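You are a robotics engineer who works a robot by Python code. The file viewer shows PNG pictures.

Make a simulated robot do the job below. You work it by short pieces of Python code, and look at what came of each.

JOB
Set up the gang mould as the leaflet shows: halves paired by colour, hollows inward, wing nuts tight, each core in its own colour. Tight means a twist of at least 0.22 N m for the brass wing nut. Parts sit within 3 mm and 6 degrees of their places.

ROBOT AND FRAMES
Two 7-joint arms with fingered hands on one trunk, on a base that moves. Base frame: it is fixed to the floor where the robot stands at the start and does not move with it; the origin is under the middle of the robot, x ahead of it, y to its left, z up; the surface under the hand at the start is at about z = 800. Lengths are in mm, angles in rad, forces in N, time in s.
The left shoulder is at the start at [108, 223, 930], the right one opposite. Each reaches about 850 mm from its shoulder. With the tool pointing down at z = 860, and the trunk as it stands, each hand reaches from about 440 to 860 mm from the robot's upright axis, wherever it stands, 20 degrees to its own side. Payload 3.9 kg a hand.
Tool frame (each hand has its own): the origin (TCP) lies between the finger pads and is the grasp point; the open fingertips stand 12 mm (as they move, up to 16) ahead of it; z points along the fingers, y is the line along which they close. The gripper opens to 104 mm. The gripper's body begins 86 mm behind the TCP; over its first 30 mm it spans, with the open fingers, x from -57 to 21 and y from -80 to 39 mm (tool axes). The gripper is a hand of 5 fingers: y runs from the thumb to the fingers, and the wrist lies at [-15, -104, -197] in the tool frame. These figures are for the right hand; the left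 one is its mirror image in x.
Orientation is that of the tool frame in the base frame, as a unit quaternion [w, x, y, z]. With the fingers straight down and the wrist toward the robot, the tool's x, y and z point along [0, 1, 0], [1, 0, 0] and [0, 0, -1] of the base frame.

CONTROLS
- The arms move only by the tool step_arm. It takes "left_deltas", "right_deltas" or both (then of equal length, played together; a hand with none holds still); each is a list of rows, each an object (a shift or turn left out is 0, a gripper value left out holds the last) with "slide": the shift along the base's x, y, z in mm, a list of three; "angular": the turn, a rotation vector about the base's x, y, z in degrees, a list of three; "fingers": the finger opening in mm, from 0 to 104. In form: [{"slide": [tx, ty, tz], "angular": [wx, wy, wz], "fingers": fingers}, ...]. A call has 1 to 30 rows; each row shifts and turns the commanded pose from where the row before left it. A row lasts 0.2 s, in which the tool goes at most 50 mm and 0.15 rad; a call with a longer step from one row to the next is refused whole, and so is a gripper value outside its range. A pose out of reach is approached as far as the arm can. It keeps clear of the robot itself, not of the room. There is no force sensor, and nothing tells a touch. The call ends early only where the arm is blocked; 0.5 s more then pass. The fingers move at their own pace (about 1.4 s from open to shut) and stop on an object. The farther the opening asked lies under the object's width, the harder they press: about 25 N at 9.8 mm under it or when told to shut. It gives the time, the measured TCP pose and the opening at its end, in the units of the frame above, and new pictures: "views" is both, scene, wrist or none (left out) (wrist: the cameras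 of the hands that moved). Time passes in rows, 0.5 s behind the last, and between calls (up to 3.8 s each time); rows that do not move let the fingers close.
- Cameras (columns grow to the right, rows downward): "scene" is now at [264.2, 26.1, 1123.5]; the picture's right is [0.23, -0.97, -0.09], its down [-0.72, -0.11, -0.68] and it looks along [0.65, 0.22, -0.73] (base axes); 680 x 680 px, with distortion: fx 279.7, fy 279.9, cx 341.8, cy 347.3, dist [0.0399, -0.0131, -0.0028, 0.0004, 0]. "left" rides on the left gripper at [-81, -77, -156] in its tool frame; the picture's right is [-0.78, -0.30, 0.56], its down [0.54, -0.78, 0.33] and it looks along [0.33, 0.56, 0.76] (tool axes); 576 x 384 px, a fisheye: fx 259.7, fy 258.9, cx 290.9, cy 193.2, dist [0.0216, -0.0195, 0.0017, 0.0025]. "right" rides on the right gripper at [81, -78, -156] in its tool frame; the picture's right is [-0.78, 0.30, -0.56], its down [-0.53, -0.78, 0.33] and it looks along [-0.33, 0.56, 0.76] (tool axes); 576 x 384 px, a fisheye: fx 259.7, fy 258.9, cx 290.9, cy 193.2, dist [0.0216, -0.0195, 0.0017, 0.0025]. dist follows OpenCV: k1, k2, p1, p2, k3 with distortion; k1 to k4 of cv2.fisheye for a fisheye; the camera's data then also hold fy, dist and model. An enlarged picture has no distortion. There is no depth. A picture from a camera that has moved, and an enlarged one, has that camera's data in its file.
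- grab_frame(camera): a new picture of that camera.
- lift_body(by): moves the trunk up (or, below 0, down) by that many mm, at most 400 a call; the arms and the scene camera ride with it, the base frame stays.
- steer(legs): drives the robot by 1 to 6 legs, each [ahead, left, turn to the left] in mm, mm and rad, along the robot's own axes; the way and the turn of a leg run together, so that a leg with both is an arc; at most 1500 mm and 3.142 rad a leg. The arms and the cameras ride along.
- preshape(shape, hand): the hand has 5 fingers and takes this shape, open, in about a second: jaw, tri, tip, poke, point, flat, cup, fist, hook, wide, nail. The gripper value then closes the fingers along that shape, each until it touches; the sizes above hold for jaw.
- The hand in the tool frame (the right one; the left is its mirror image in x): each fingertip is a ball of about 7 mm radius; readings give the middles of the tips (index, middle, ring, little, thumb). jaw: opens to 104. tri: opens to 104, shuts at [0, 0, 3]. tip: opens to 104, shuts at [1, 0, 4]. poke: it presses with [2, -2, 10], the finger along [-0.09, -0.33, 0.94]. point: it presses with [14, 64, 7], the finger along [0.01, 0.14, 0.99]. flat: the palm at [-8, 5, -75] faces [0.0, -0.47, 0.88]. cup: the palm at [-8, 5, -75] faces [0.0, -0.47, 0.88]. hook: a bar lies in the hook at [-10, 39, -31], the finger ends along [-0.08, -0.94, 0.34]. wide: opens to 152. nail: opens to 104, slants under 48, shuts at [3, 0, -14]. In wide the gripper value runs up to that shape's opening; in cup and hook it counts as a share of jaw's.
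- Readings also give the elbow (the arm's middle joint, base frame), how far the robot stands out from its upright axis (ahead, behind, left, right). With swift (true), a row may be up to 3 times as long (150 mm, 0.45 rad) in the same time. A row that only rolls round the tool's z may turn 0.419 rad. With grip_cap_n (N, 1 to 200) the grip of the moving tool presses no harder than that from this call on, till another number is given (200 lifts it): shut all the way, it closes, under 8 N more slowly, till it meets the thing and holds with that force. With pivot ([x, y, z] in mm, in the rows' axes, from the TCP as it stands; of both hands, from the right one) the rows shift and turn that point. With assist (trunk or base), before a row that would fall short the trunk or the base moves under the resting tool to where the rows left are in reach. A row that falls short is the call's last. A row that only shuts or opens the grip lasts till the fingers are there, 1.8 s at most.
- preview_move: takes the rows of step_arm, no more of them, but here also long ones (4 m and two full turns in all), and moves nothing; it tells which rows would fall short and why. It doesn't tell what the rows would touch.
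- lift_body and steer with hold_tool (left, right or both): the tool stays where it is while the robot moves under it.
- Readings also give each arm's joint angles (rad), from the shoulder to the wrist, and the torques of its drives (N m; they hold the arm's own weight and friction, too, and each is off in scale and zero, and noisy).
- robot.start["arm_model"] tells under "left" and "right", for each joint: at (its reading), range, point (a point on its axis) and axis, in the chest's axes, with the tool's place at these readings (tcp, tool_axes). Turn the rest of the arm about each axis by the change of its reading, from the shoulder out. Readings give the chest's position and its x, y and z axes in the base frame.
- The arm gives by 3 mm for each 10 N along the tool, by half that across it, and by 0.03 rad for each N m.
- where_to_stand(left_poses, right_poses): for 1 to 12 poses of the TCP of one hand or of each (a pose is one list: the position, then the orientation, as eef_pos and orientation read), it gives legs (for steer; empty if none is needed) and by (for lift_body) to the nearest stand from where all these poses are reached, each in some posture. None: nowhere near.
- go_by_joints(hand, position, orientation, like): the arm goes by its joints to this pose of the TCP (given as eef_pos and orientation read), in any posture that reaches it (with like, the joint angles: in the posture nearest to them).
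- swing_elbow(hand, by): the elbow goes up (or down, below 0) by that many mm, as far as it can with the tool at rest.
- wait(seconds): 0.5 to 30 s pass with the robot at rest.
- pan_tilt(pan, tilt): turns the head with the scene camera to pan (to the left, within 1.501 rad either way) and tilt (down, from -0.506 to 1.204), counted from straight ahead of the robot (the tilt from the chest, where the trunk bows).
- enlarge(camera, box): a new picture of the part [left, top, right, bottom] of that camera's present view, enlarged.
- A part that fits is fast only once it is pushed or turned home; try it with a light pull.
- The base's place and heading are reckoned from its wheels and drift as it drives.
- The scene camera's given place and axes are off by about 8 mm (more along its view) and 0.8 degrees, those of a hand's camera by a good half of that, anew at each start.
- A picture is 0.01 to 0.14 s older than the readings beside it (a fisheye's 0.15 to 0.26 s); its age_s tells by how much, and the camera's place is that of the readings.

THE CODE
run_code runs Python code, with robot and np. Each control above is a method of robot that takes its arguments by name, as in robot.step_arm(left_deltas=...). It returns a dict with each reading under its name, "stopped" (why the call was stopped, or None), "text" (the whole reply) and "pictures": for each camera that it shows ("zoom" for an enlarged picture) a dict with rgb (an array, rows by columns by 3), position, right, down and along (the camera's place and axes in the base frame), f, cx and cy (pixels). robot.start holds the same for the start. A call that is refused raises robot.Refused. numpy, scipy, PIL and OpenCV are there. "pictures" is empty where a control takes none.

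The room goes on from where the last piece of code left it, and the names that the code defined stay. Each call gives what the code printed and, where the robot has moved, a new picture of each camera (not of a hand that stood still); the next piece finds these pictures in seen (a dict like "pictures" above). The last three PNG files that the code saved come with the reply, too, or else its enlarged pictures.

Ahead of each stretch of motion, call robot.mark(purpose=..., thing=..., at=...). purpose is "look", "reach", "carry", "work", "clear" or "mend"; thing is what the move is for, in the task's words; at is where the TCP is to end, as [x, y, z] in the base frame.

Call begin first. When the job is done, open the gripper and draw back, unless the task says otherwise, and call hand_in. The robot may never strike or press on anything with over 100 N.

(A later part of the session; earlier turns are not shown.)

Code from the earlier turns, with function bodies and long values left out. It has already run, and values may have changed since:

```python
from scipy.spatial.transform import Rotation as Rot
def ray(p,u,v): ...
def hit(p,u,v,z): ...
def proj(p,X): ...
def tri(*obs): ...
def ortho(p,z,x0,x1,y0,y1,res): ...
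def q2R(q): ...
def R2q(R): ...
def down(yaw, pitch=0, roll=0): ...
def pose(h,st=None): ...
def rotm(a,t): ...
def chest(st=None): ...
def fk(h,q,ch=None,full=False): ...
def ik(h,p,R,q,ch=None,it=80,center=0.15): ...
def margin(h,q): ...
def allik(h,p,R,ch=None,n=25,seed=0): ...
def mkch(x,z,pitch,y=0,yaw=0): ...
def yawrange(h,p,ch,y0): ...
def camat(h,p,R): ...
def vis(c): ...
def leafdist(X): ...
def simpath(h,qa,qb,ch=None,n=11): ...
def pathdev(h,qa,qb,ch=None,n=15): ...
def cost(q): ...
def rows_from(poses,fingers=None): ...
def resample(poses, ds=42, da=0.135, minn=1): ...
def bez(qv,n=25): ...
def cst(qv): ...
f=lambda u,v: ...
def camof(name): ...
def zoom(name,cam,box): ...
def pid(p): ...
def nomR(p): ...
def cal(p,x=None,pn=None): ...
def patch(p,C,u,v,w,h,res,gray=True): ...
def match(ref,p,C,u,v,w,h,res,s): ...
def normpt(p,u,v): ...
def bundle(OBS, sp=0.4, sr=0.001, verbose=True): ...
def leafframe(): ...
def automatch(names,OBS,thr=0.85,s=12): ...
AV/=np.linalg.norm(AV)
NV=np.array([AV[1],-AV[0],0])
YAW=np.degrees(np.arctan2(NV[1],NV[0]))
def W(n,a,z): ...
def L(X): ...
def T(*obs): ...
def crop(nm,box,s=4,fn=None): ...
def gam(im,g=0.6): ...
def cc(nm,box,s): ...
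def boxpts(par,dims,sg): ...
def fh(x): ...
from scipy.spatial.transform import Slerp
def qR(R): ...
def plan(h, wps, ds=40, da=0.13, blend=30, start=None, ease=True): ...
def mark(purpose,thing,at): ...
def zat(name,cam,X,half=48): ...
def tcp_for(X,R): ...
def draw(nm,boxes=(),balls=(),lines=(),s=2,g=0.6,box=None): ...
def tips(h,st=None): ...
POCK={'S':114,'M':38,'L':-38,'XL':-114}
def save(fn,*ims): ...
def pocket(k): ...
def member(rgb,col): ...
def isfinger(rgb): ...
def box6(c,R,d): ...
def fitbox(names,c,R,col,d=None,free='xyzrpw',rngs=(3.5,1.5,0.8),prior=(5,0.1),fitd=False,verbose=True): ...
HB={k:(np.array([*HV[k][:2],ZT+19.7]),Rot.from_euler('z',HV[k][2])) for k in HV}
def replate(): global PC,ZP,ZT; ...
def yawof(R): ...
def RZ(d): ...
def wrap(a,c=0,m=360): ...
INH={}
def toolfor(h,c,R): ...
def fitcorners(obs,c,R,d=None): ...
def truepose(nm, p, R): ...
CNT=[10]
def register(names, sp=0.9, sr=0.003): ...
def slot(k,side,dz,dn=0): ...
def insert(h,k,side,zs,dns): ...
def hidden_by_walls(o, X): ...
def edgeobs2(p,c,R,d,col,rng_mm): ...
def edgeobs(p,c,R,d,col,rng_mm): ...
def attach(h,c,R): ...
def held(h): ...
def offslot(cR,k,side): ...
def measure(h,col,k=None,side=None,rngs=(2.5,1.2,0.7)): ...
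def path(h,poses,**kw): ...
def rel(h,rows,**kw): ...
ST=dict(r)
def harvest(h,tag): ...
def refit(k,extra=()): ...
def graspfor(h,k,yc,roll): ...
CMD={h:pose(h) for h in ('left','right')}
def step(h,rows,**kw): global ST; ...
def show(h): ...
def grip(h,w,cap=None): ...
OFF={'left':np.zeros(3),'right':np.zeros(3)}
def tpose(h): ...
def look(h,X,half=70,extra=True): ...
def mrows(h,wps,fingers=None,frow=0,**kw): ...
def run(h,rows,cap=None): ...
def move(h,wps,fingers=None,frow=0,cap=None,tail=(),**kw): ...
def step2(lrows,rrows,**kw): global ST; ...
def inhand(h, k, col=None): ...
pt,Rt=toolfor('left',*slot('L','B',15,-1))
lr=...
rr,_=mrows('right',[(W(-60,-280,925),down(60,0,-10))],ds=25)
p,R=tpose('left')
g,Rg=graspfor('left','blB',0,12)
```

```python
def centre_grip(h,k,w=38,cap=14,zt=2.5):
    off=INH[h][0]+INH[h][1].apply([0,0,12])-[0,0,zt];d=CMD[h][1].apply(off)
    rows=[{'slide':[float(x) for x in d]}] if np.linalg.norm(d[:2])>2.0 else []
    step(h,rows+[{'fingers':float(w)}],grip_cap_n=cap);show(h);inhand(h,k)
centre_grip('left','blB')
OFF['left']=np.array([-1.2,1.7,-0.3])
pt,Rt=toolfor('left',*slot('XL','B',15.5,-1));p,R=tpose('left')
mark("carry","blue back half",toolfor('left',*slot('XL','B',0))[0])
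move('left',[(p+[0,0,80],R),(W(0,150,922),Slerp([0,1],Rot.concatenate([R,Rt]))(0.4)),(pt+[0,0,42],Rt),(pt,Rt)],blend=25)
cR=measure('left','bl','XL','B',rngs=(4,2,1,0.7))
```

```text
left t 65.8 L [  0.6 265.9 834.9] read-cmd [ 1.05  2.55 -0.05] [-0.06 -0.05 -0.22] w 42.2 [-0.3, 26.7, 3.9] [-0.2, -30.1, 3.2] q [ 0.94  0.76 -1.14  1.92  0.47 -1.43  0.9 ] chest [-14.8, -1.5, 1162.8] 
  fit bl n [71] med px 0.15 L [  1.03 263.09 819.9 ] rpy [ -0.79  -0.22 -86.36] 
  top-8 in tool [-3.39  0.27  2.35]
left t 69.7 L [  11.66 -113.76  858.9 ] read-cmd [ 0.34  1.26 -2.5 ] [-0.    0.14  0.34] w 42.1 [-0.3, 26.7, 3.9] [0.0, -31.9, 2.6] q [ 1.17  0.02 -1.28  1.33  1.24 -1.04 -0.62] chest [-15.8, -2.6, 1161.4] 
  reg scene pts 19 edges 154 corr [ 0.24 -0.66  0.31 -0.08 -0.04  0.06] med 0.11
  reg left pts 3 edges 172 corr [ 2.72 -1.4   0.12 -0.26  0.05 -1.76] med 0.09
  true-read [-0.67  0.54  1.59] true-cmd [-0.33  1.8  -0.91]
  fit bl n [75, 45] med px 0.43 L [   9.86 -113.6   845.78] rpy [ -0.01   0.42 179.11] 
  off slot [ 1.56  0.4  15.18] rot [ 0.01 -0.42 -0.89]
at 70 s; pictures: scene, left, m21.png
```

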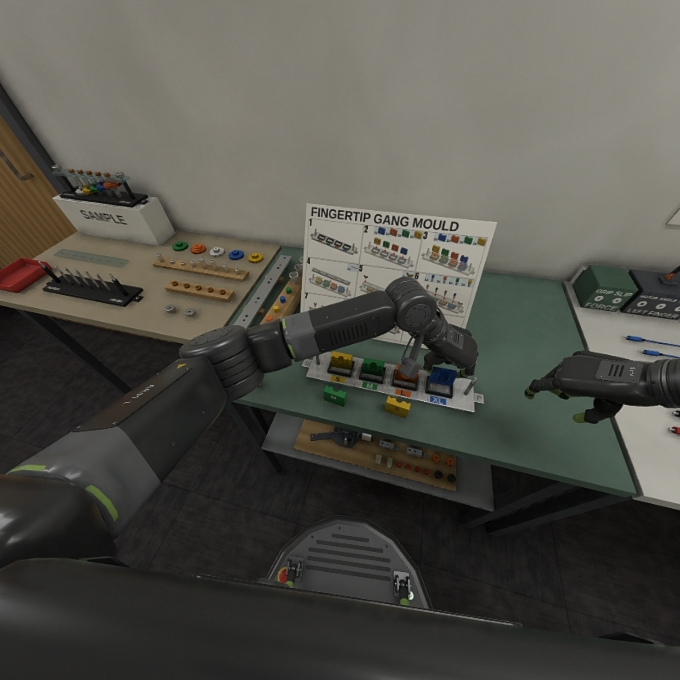

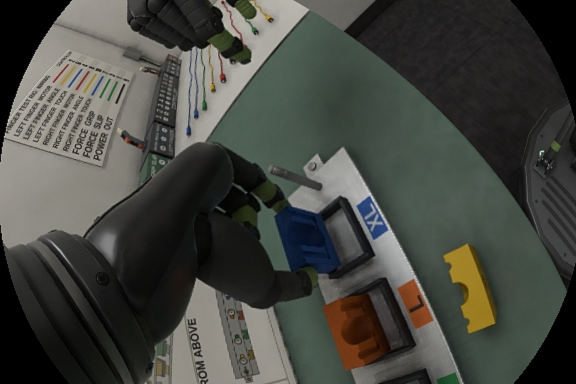

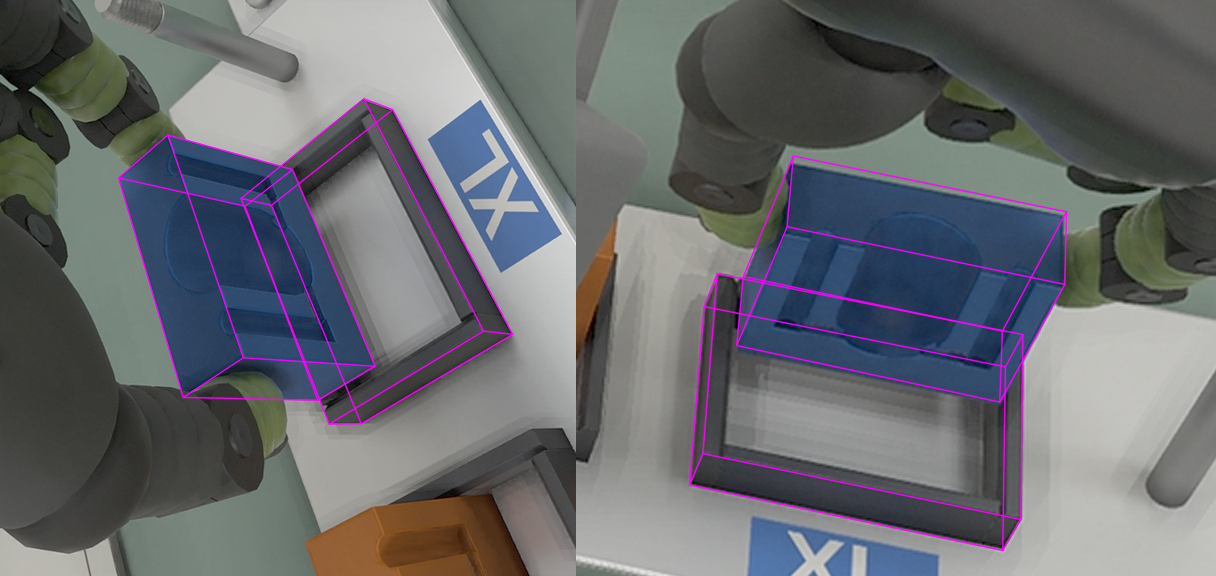

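```python
insert('left','XL','B',[14.5,12,8,4,1,0,0],[-1.2,-1.2,-1,-0.5,0.1,0.4,0.4])
cR=measure('left','bl','XL','B')
```

```text
left t 71.3 L [  10.53 -113.62  846.2 ] read-cmd [ 0.34  1.78 -0.01] [ 0.02 -0.28 -0.2 ] w 41.4 [-1.0, 26.7, 4.1] [0.1, -30.3, 3.8] q [ 1.16  0.03 -1.31  1.33  1.24 -1.01 -0.61] chest [-14.4, -2.8, 1161.0] 
  reg left pts 2 edges 184 corr [ 4.9  -1.66 -0.56 -0.16  0.47 -1.28] med 0.14
  reg scene pts 21 edges 155 corr [ 0.15 -0.63  0.32 -0.11 -0.02 -0.03] med 0.1
  true-read [-0.49  0.22  1.16] true-cmd [-0.15  2.    1.15]
  fit bl n [59, 38] med px 0.44 L [   8.36 -113.53  831.38] rpy [  0.43   0.21 179.8 ] 
  off slot [0.06 0.47 0.78] rot [-0.43 -0.21 -0.2 ]
at 71 s; pictures: scene, left, m22.png
```

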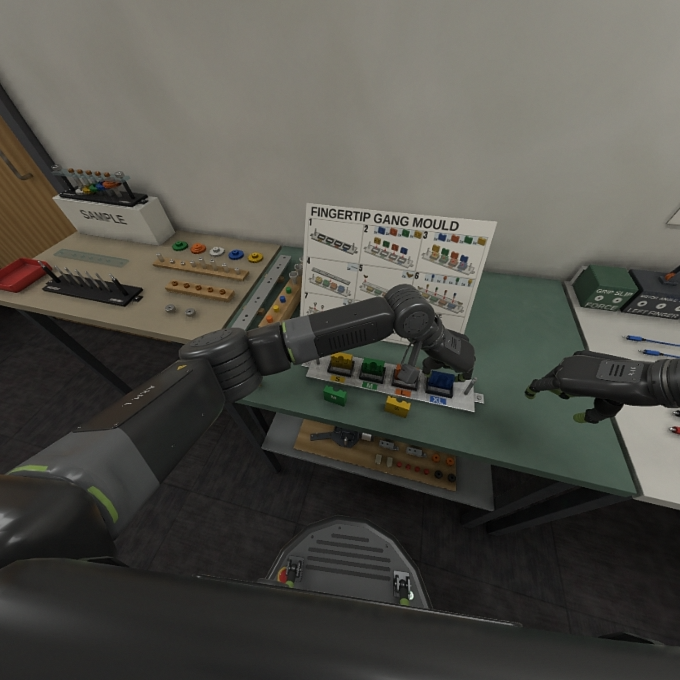

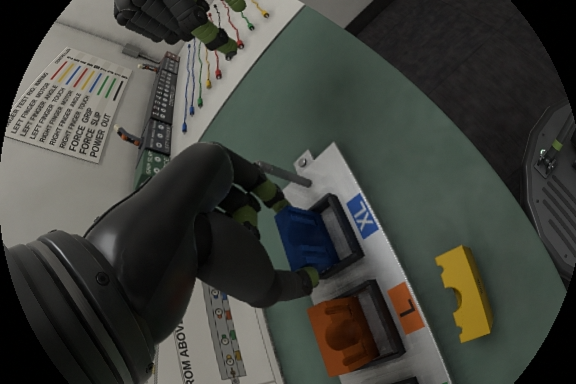

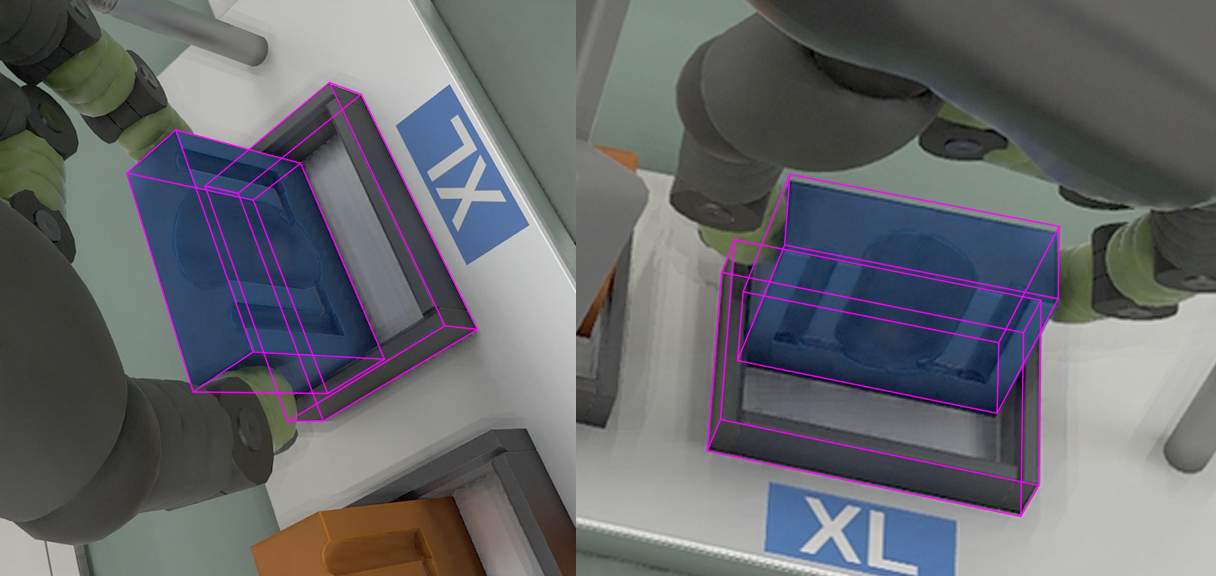

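```python
p,R=tpose('left');mark("clear","blue back half",p+[0,0,30])
grip('left',53)
g,Rg=graspfor('left','yeF',-100,12)
mark("reach","yellow front half",g)
move('left',[(p+[0,0,32],R),(g+[0,0,42],Rg),(g+[0,0,20],Rg)],fingers=62,frow=1,blend=16,ds=32,tail=[(g+[0,0,8],Rg),(g,Rg)])
zat('s23','scene',W(0,-76,830),57);register(['s23']);offslot(fitbox(['s23'],*slot('XL','B',0),'bl',free='xyw',rngs=(2,1,0.7)),'XL','B')
inhand('left','yeF')
```

```text
left t 72.8 L [  10.62 -113.51  846.6 ] read-cmd [0.44 1.88 0.39] [ 0.02 -0.28 -0.2 ] w 53.6 [-0.2, 32.9, 4.2] [-0.2, -35.1, 3.3] q [ 1.16  0.03 -1.31  1.33  1.24 -1.01 -0.61] chest [-14.5, -2.7, 1161.0] 
left t 75.3 L [-75.01 -28.5  833.6 ] read-cmd [ 1.53  2.58 -0.78] [-0.06  0.31  0.37] w 63.1 [1.0, 37.8, 4.0] [0.2, -38.6, 3.7] q [ 1.06  0.35 -1.31  1.78  1.25 -1.06 -0.63] chest [-14.5, -2.4, 1161.7] 
  reg scene pts 1 edges 43 corr [ 0.14 -0.74  0.37 -0.08 -0.02  0.03] med 0.07
  fit bl n [47] med px 0.06 L [   8.22 -113.57  830.6 ] rpy [  0.     0.   179.99] 
  off slot [-0.08  0.43  0.  ] rot [ 0.    0.   -0.01]
  fit ye n [88] med px 0.28 L [-75.08 -29.77 820.03] rpy [-0.11 -0.16 -7.73] 
  top-8 in tool [-0.22  1.27  1.56]
at 75 s; pictures: scene, left, 257_zoom.png, 259_zoom.png
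```

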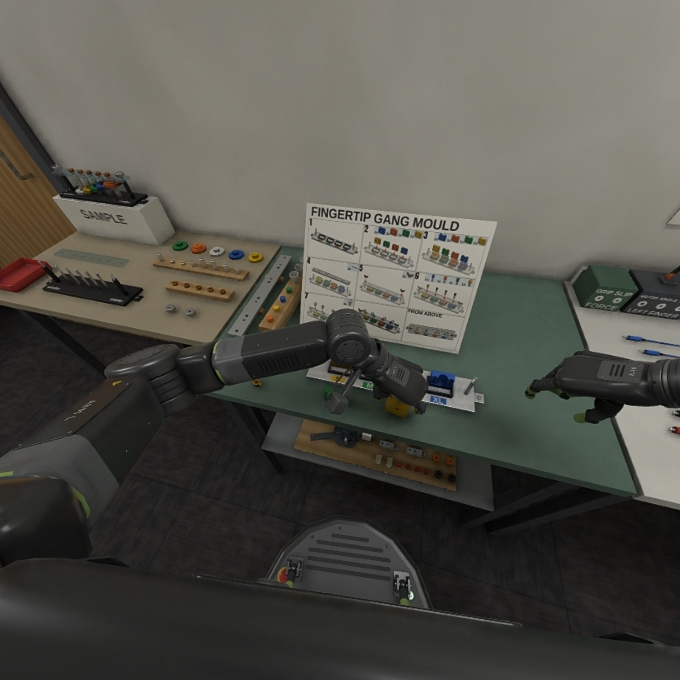

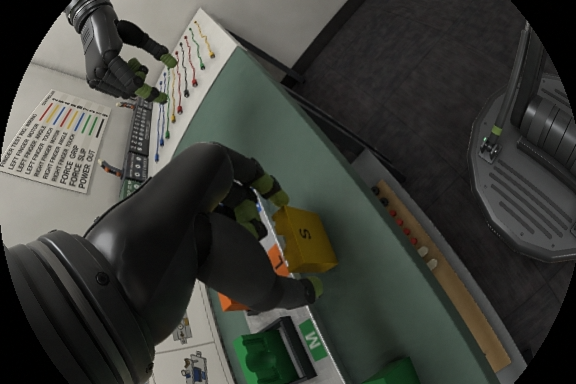

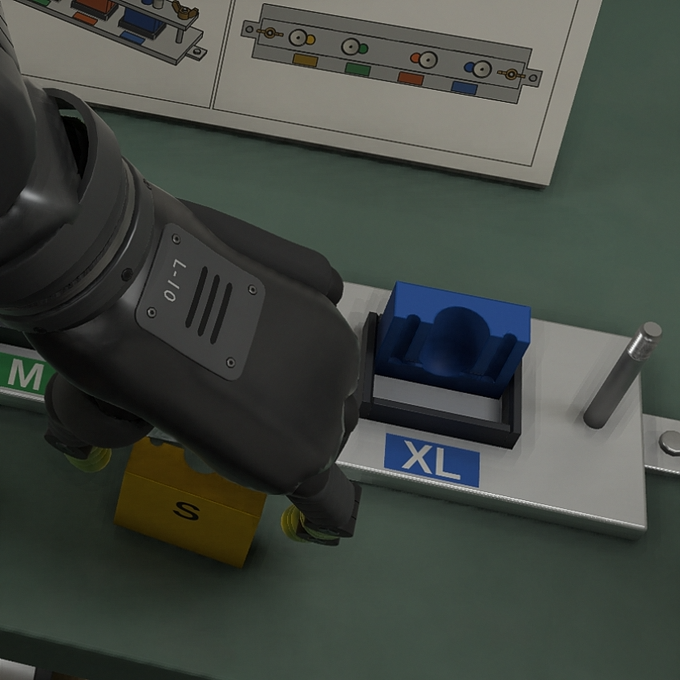

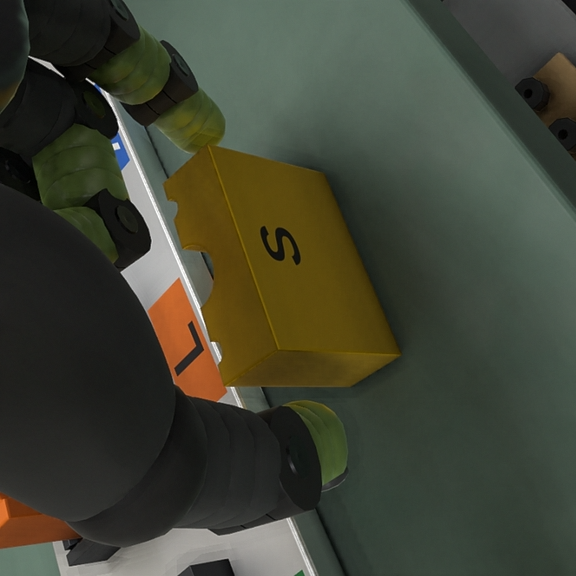

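```python
centre_grip('left','yeF')
OFF['left']=np.array([-0.6,1.5,0.3])
pt,Rt=toolfor('left',*slot('S','F',16,-4.5));p,R=tpose('left')
mark("carry","yellow front half",toolfor('left',*slot('S','F',0))[0])
move('left',[(p+[0,0,34],R),(pt-NV*30-AV*50+[0,0,10],Rt),(pt-NV*12+[0,0,6],Rt)],blend=22,ds=36,ease=True,tail=[(pt-NV*3+[0,0,2],Rt),(pt,Rt)])
cR=measure('left','ye','S','F',rngs=(3,1.5,1,0.7))
```

```text
left t 76.6 L [-74.99 -28.59 833.7 ] read-cmd [ 1.53  2.48 -0.68] [-0.06  0.31  0.37] w 42.7 [0.1, 28.4, 4.0] [-0.1, -27.7, 3.0] q [ 1.06  0.35 -1.31  1.78  1.25 -1.06 -0.63] chest [-14.4, -2.4, 1161.7] 
  fit ye n [71] med px 0.1 L [-75.42 -30.02 820.95] rpy [ 0.04 -0.52 -7.93] 
  top-8 in tool [-0.39  1.47  0.69]
left t 78.7 L [-11.03 117.25 858.5 ] read-cmd [ 0.96  3.06 -0.54] [-0.36 -0.06  0.14] w 42.7 [-0.9, 29.1, 4.2] [0.3, -28.3, 3.0] q [ 1.09  0.62 -1.16  1.69  1.5  -1.1  -0.88] chest [-14.4, 0.1, 1161.3] 
  reg left pts 6 edges 96 corr [ 1.81  0.43 -3.74  0.49 -0.54 -1.81] med 0.1
  reg scene pts 30 edges 173 corr [ 0.14 -0.56  0.42 -0.08 -0.05  0.08] med 0.1
  true-read [-1.73  0.72  0.89] true-cmd [-0.77  3.79  0.35]
  fit ye n [66, 42] med px 0.32 L [-13.49 114.97 847.11] rpy [-0.46  0.47 -0.3 ] 
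  off slot [-5.29  0.97 16.51] rot [-0.46  0.47 -0.3 ]
at 79 s; pictures: scene, left, m25.png
```

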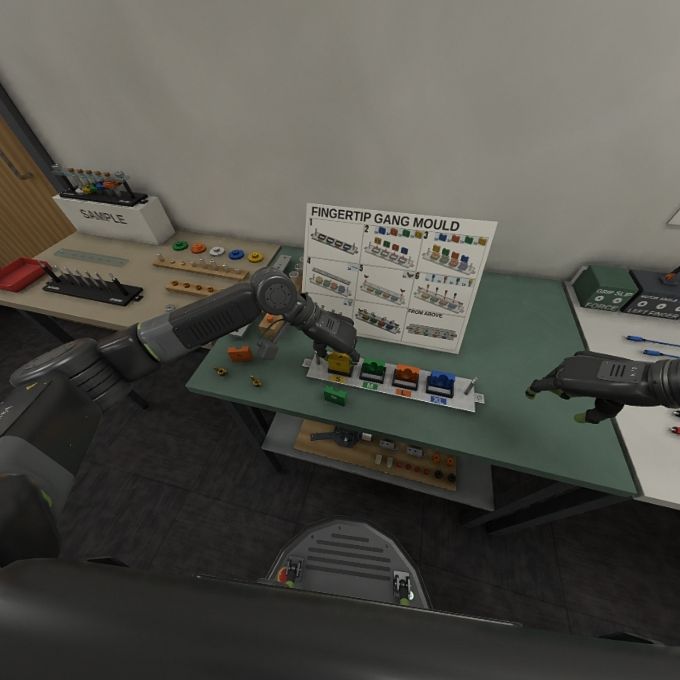

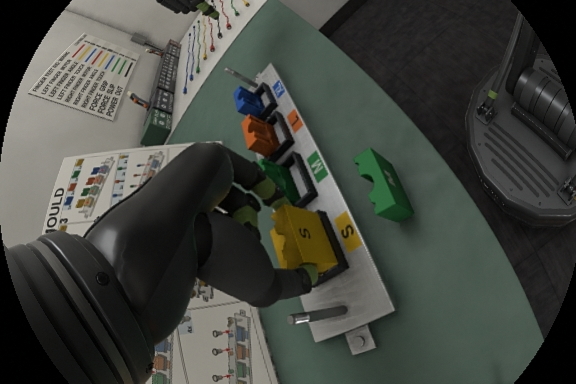

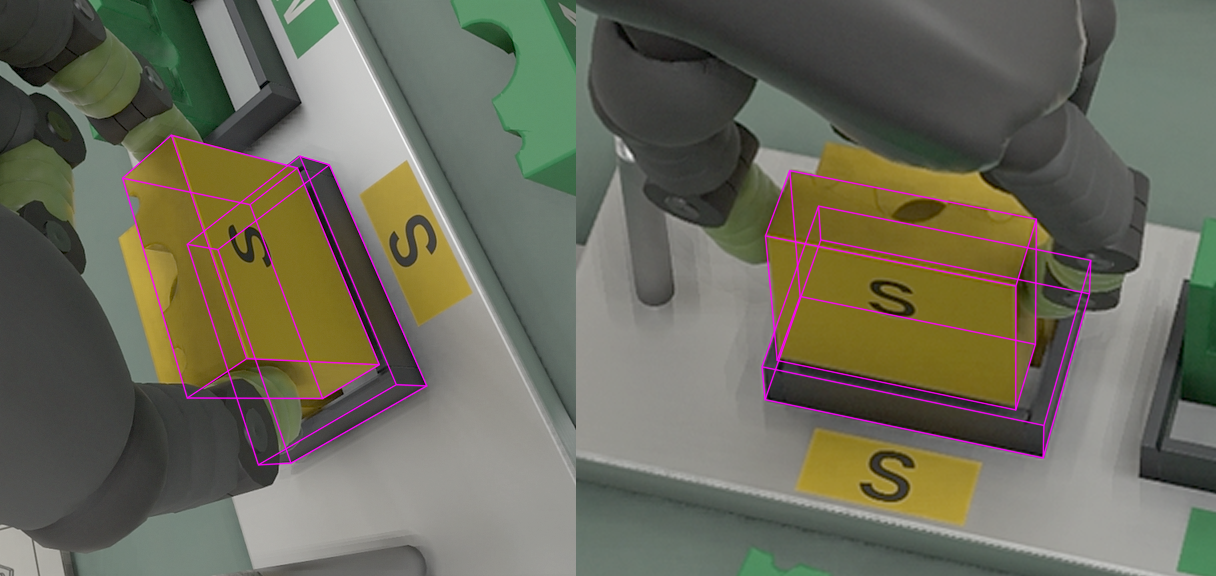

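```python
def slot(k,side,dz,dn=0,da=0.2): return W((8.3 if side=='B' else -8.2)+dn,POCK[k]+da,ZP+20+dz),RZ(YAW+(180 if side=='B' else 0))
insert('left','S','F',[15.5,14.5,12,9.5,7],[-2,-0.1,-0.1,-0.1,-0.1])
cR=measure('left','ye','S','F')
```

```text
left t 80.0 L [ -6.99 115.81 850.5 ] read-cmd [-0.13  2.64  0.94] [-0.01  0.08  0.26] w 42.7 [-0.9, 29.1, 4.2] [0.3, -28.3, 3.0] q [ 1.08  0.61 -1.17  1.67  1.48 -1.08 -0.88] chest [-14.6, 0.2, 1161.3] 
  reg scene pts 29 edges 170 corr [ 0.16 -0.6   0.37 -0.09 -0.03  0.03] med 0.11
  reg left pts 6 edges 96 corr [ 1.6  -3.65 -0.92 -1.49  0.15 -0.72] med 0.15
  true-read [ 0.92 -0.51  1.99] true-cmd [0.79 2.12 2.93]
  fit ye n [48, 26] med px 0.26 L [ -7.05 114.05 837.55] rpy [-0.01  0.61 -0.16] 
  off slot [ 1.15 -0.15  6.95] rot [-0.01  0.61 -0.16]
at 80 s; pictures: scene, left, m26.png
```

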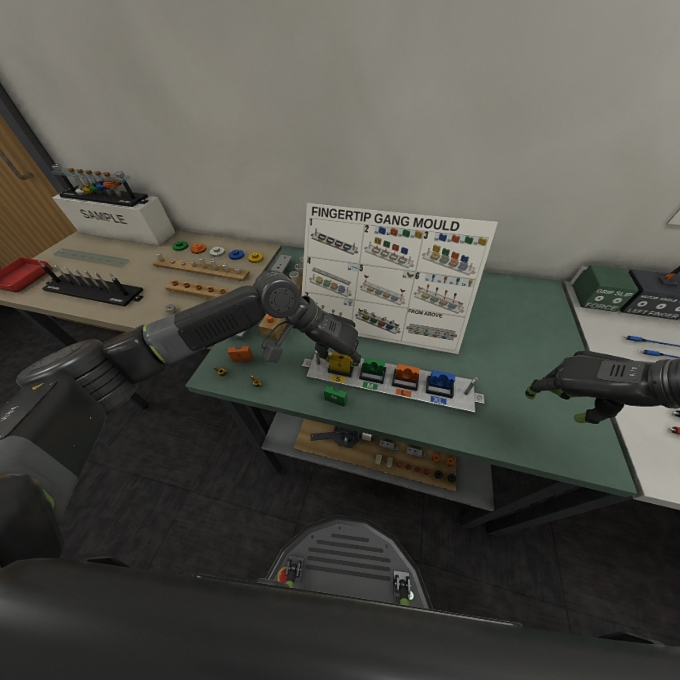

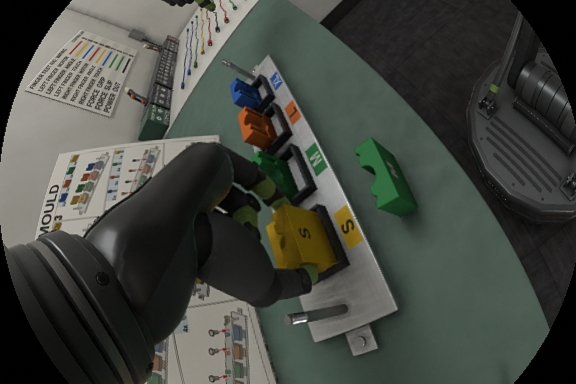

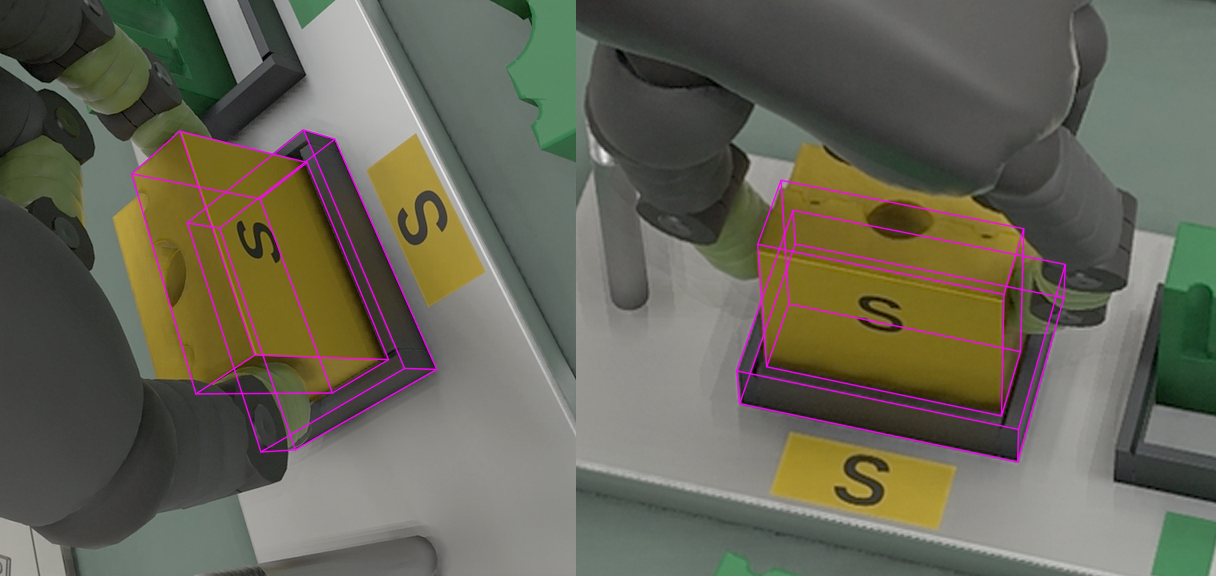

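```python
rel('left',[(-0.5,0,-3),(-0.3,0,-3),(0,0,-1.5)])
cR=measure('left','ye','S','F')
if abs(L(cR[0])[2]-ZP-20)<1.5:
    p,R=tpose('left');mark("clear","yellow front half",p+[0,0,30])
    grip('left',53)
    OFF['left']=np.array([0.5,2.2,0.])
    g,Rg=graspfor('left','grF',-100,12)
    mark("reach","green front half",g)
    move('left',[(p+[0,0,32],R),(g+[0,0,42],Rg),(g+[0,0,20],Rg)],fingers=62,frow=1,blend=16,ds=32,tail=[(g+[0,0,8],Rg),(g,Rg)])
    inhand('left','grF');zat('s28','scene',W(0,76,830),57)
```

```text
left t 81.1 L [ -6.12 114.72 843.9 ] read-cmd [1.36 1.32 1.84] [-0.13 -0.03  0.25] w 42.7 [-0.9, 29.1, 4.2] [0.3, -28.3, 3.0] q [ 1.07  0.61 -1.18  1.67  1.47 -1.08 -0.88] chest [-14.8, 0.2, 1161.3] 
  reg left pts 6 edges 80 corr [ 2.23  0.59  0.44  0.72  0.92 -0.53] med 0.21
  reg scene pts 29 edges 169 corr [ 0.11 -0.66  0.32 -0.1  -0.02 -0.02] med 0.1
  true-read [-0.34  0.94 -0.37] true-cmd [1.02 2.26 1.47]
  fit ye n [42, 23] med px 0.19 L [ -7.88 113.73 830.55] rpy [0.06 0.17 0.44] 
  off slot [ 0.32 -0.47 -0.04] rot [0.05 0.17 0.44]
left t 82.6 L [ -7.2  115.17 841.5 ] read-cmd [ 0.36  1.92 -0.56] [-0.01  0.08  0.26] w 53.2 [-0.1, 32.5, 4.5] [0.3, -34.6, 3.0] q [ 1.07  0.61 -1.18  1.67  1.47 -1.07 -0.88] chest [-14.6, 0.2, 1161.3] 
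left t 84.4 L [-82.93 104.32 836.4 ] read-cmd [0.22 0.73 0.87] [-0.08 -0.15  0.28] w 61.0 [0.2, 38.9, 3.8] [0.4, -38.0, 2.8] q [ 1.    0.71 -1.21  1.91  1.45 -1.06 -0.88] chest [-14.9, 0.3, 1161.3] 
  fit gr n [74] med px 0.2 L [-82.5  103.11 818.24] rpy [ 0.44  0.28 -6.94] 
  top-8 in tool [-0.75  1.15  6.14]
at 84 s; pictures: scene, left, m27.png
```

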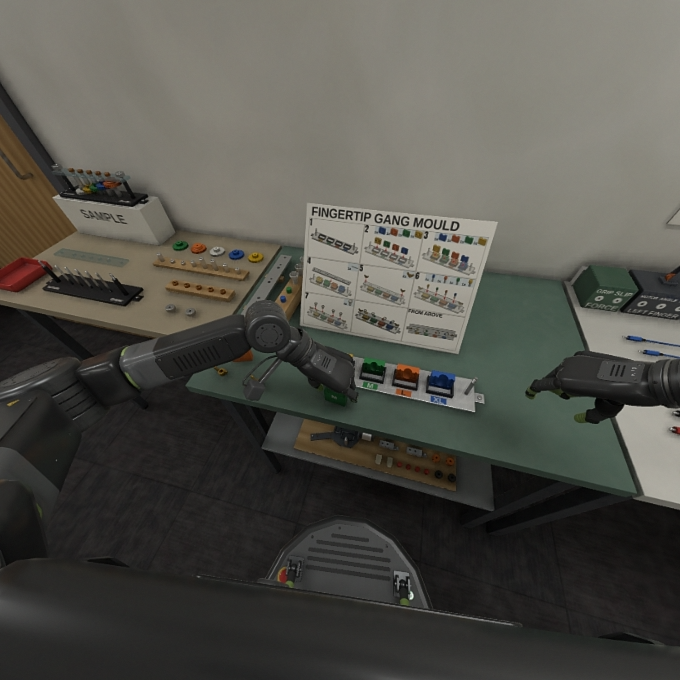

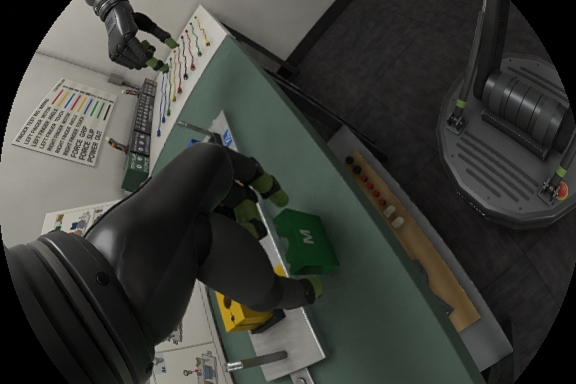

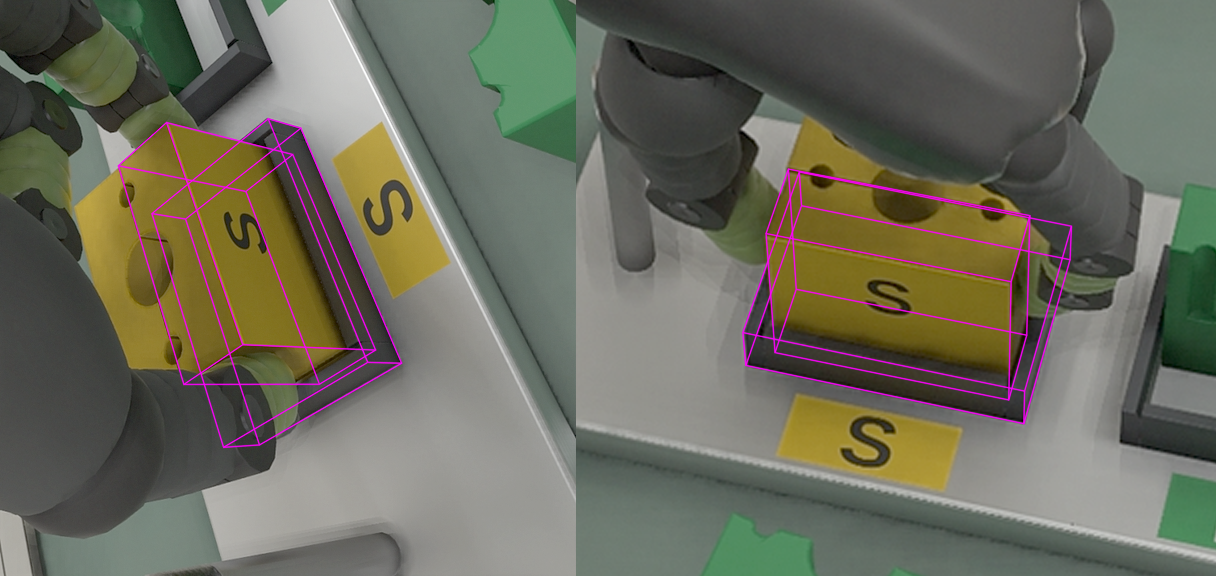

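```python
def centre_grip(h,k,w=38,cap=14,zt=2.5):
    off=INH[h][0]+INH[h][1].apply([0,0,12])-[0,0,zt];d=CMD[h][1].apply(off)*0.8
    rows=[{'slide':[float(x) for x in d]}] if np.linalg.norm(off)>2.6 else []
    step(h,rows+[{'fingers':float(w)}],grip_cap_n=cap);show(h);inhand(h,k)
centre_grip('left','grF')
OFF['left']=np.array([-0.3,2,1.])
pt,Rt=toolfor('left',*slot('M','F',16,-4.5));p,R=tpose('left')
mark("carry","green front half",toolfor('left',*slot('M','F',0))[0])
move('left',[(p+[0,0,34],R),(pt-NV*24+AV*10+[0,0,9],Rt),(pt-NV*12+[0,0,6],Rt)],blend=18,ds=32,tail=[(pt-NV*3+[0,0,2],Rt),(pt,Rt)])
cR=measure('left','gr','M','F',rngs=(3,1.5,1,0.7))
```

```text
left t 85.9 L [-83.42 104.25 832.9 ] read-cmd [-0.08  1.71  0.34] [-0.08 -0.15  0.28] w 42.2 [-1.1, 28.5, 3.9] [-0.1, -30.2, 3.7] q [ 1.    0.71 -1.21  1.91  1.44 -1.05 -0.88] chest [-14.9, 0.3, 1161.3] 
  fit gr n [67] med px 0.17 L [-80.63 102.67 819.78] rpy [ 0.28  0.37 -7.03] 
  top-8 in tool [2.65 1.25 1.72]
left t 87.8 L [-14.35  38.89 859.6 ] read-cmd [0.99 1.21 0.91] [-0.35 -0.01  0.2 ] w 40.8 [-0.4, 27.3, 3.6] [-0.1, -30.2, 3.7] q [ 1.11  0.46 -1.22  1.7   1.35 -1.06 -0.7 ] chest [-14.7, -0.2, 1161.7] 
  reg scene pts 30 edges 141 corr [ 0.12 -0.65  0.36 -0.1  -0.01  0.05] med 0.12
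  reg left pts 7 edges 135 corr [ 1.98  1.22 -1.    0.18  1.08 -0.12] med 0.17
  true-read [ 0.2   0.69 -0.44] true-cmd [1.2  1.89 0.47]
  fit gr n [63, 42] med px 0.31 L [-13.79  39.58 846.98] rpy [-0.12 -0.42  0.26] 
  off slot [-5.59  1.38 16.38] rot [-0.12 -0.42  0.26]
at 88 s; pictures: scene, left, m30.png
```

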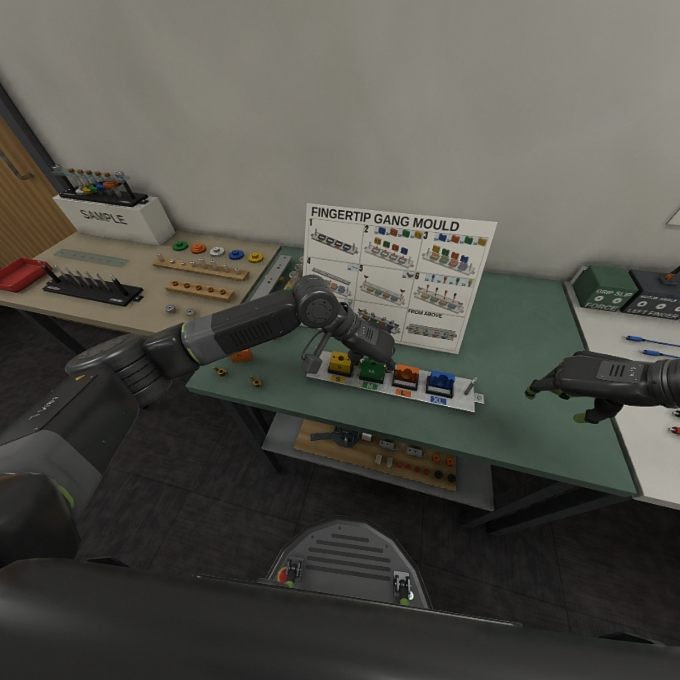

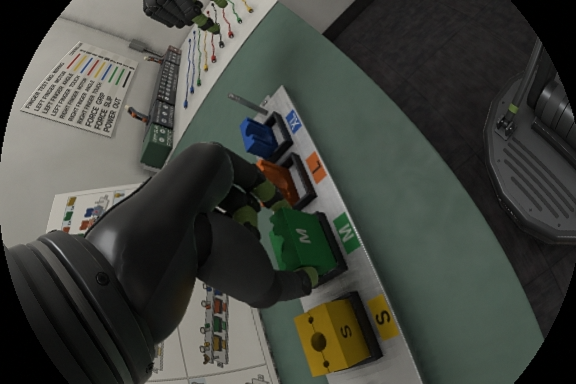

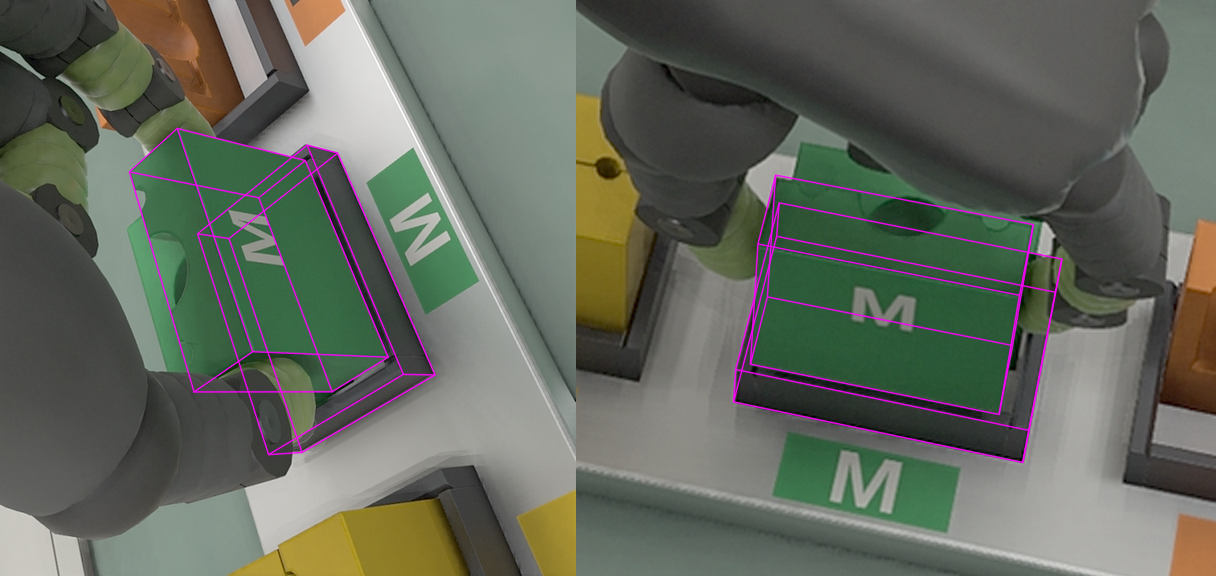

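```python
def front_in(k,col,dn=-0.4):
    insert('left',k,'F',[15.5,14.5,12,9.5,7],[-2,dn,dn,dn,dn])
    cR=measure('left',col,k,'F');o=L(cR[0])-L(slot(k,'F',0)[0])
    if o[2]<9.3:
        d=np.clip(-o[:2],-1,1)*0.6;z=-(o[2]+0.4)
        rel('left',[(d[0],d[1],z*0.4),(0,0,z*0.4),(0,0,z*0.2)])
        cR=measure('left',col,k,'F')
    return cR
cR=front_in('M','gr')
```

```text
left t 89.9 L [-10.34  36.94 849.3 ] read-cmd [-0.33  0.85 -0.02] [-0.11  0.02  0.15] w 41.3 [-0.4, 27.3, 3.6] [-0.6, -30.8, 2.4] q [ 1.1   0.44 -1.23  1.66  1.35 -1.06 -0.72] chest [-14.5, -0.0, 1161.7] 
  reg scene pts 30 edges 130 corr [ 0.03 -0.52  0.1  -0.07  0.01 -0.03] med 0.1
  reg left pts 5 edges 109 corr [ 2.68  0.4  -1.39  1.17  0.72 -0.88] med 0.14
  true-read [-0.94  1.12 -0.45] true-cmd [-1.28  1.97 -0.46]
  fit gr n [41, 24] med px 0.31 L [ -9.24  37.34 837.18] rpy [ 0.68 -2.    0.01] 
  off slot [-1.04 -0.86  6.58] rot [ 0.68 -2.    0.03]
left t 90.9 L [ -7.9   36.88 843.5 ] read-cmd [1.4  0.02 1.17] [-0.33  0.15  0.13] w 41.8 [-0.4, 27.3, 3.6] [-0.6, -30.8, 2.4] q [ 1.09  0.44 -1.23  1.64  1.35 -1.05 -0.74] chest [-14.7, -0.2, 1161.7] 
  reg scene pts 29 edges 135 corr [ 0.11 -0.62  0.26 -0.09  0.    0.02] med 0.14
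  reg left pts 5 edges 116 corr [ 2.13 -0.33  1.15  0.07  0.19 -0.67] med 0.17
  true-read [-0.37  0.22  0.47] true-cmd [1.03 0.24 1.63]
  fit gr n [42, 22] med px 0.31 L [ -8.02  37.43 830.97] rpy [ 0.3  -0.27 -0.08] 
  off slot [ 0.18 -0.77  0.38] rot [ 0.3  -0.27 -0.08]
at 91 s; pictures: scene, left, m31.png, m32.png
```

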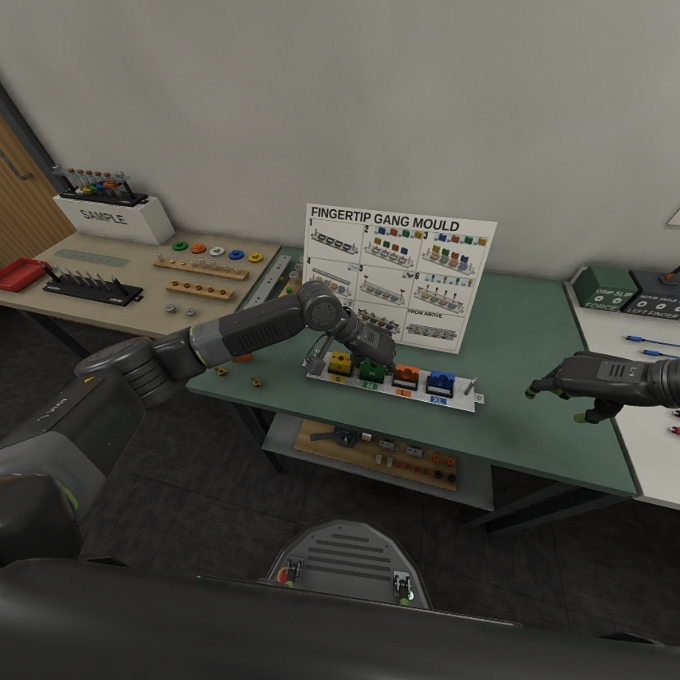

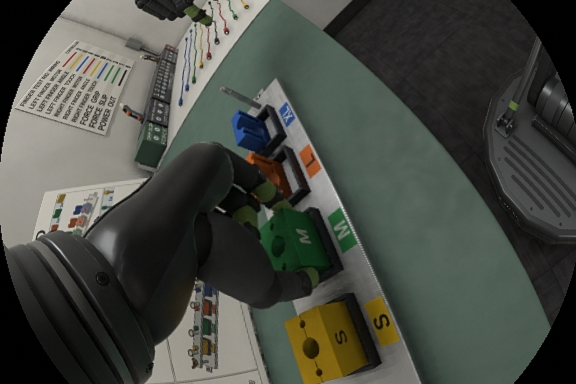

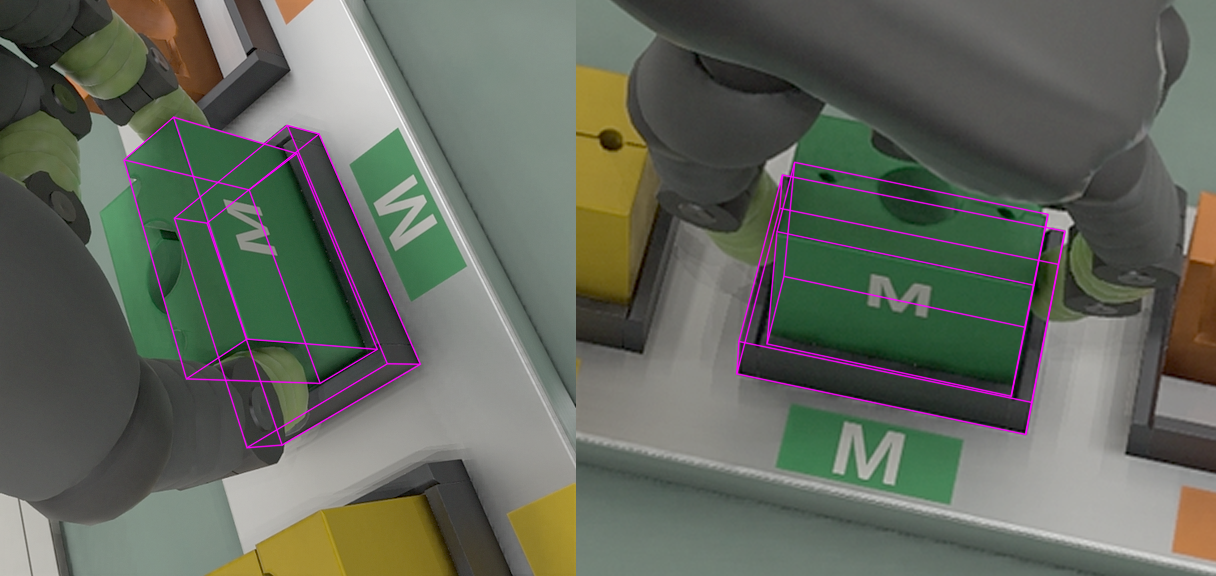

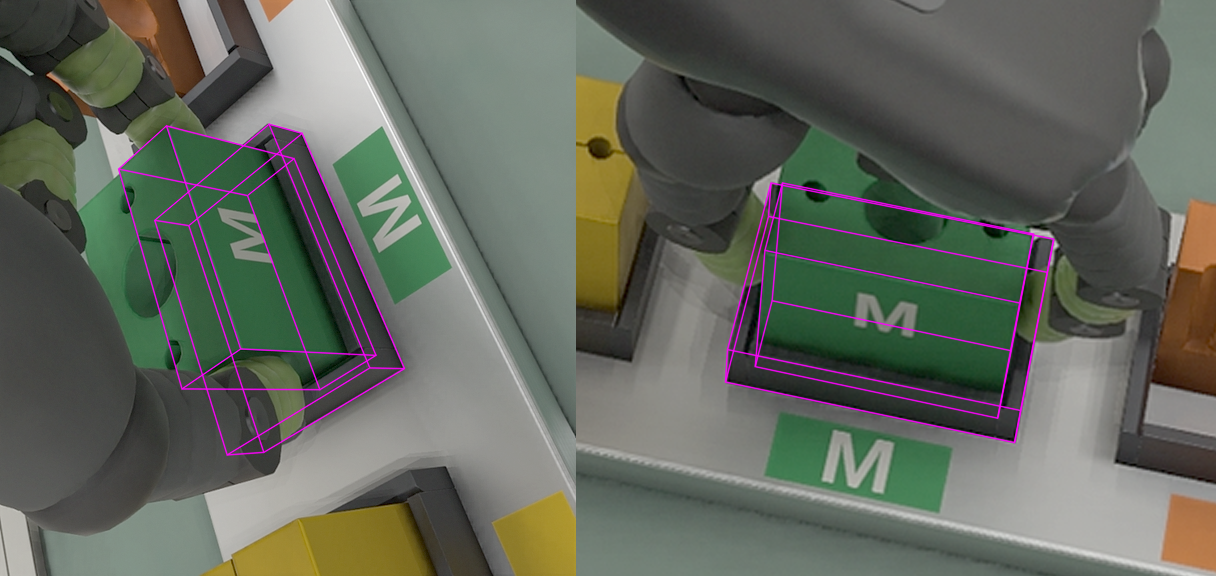

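```python
p,R=tpose('left');mark("clear","green front half",p+[0,0,50])
grip('left',53)
OFF['left']=np.array([1.2,1.2,0.5])
g,Rg=graspfor('left','orF',-90,12)
mark("reach","orange front half",g)
move('left',[(p+[0,0,56],R),(g+[0,0,64],Rg),(g+[0,0,22],Rg)],fingers=62,frow=2,blend=22,tail=[(g+[0,0,9],Rg),(g,Rg)])
inhand('left','orF');zat('s33','scene',W(0,76,830),57)
```

```text
left t 92.4 L [ -8.27  37.34 842.8 ] read-cmd [1.1  0.52 0.47] [-0.33  0.15  0.13] w 54.2 [-0.3, 33.1, 4.0] [-0.2, -34.6, 2.5] q [ 1.09  0.44 -1.23  1.64  1.35 -1.04 -0.74] chest [-14.7, -0.3, 1161.7] 
left t 95.6 L [-26.62 364.24 836.4 ] read-cmd [1.72 2.3  1.37] [-0.49 -0.16  0.15] w 62.6 [0.1, 38.6, 4.4] [0.2, -38.8, 2.8] q [ 0.89  1.09 -0.98  1.59  1.75 -1.   -1.19] chest [-15.7, -0.8, 1160.8] 
  fit or n [90] med px 0.24 L [-25.41 363.82 817.44] rpy [ 0.02 -0.61 19.7 ] 
  top-8 in tool [-0.47  0.74  7.03]
at 96 s; pictures: scene, left, 351_zoom.png, 353_zoom.png
```

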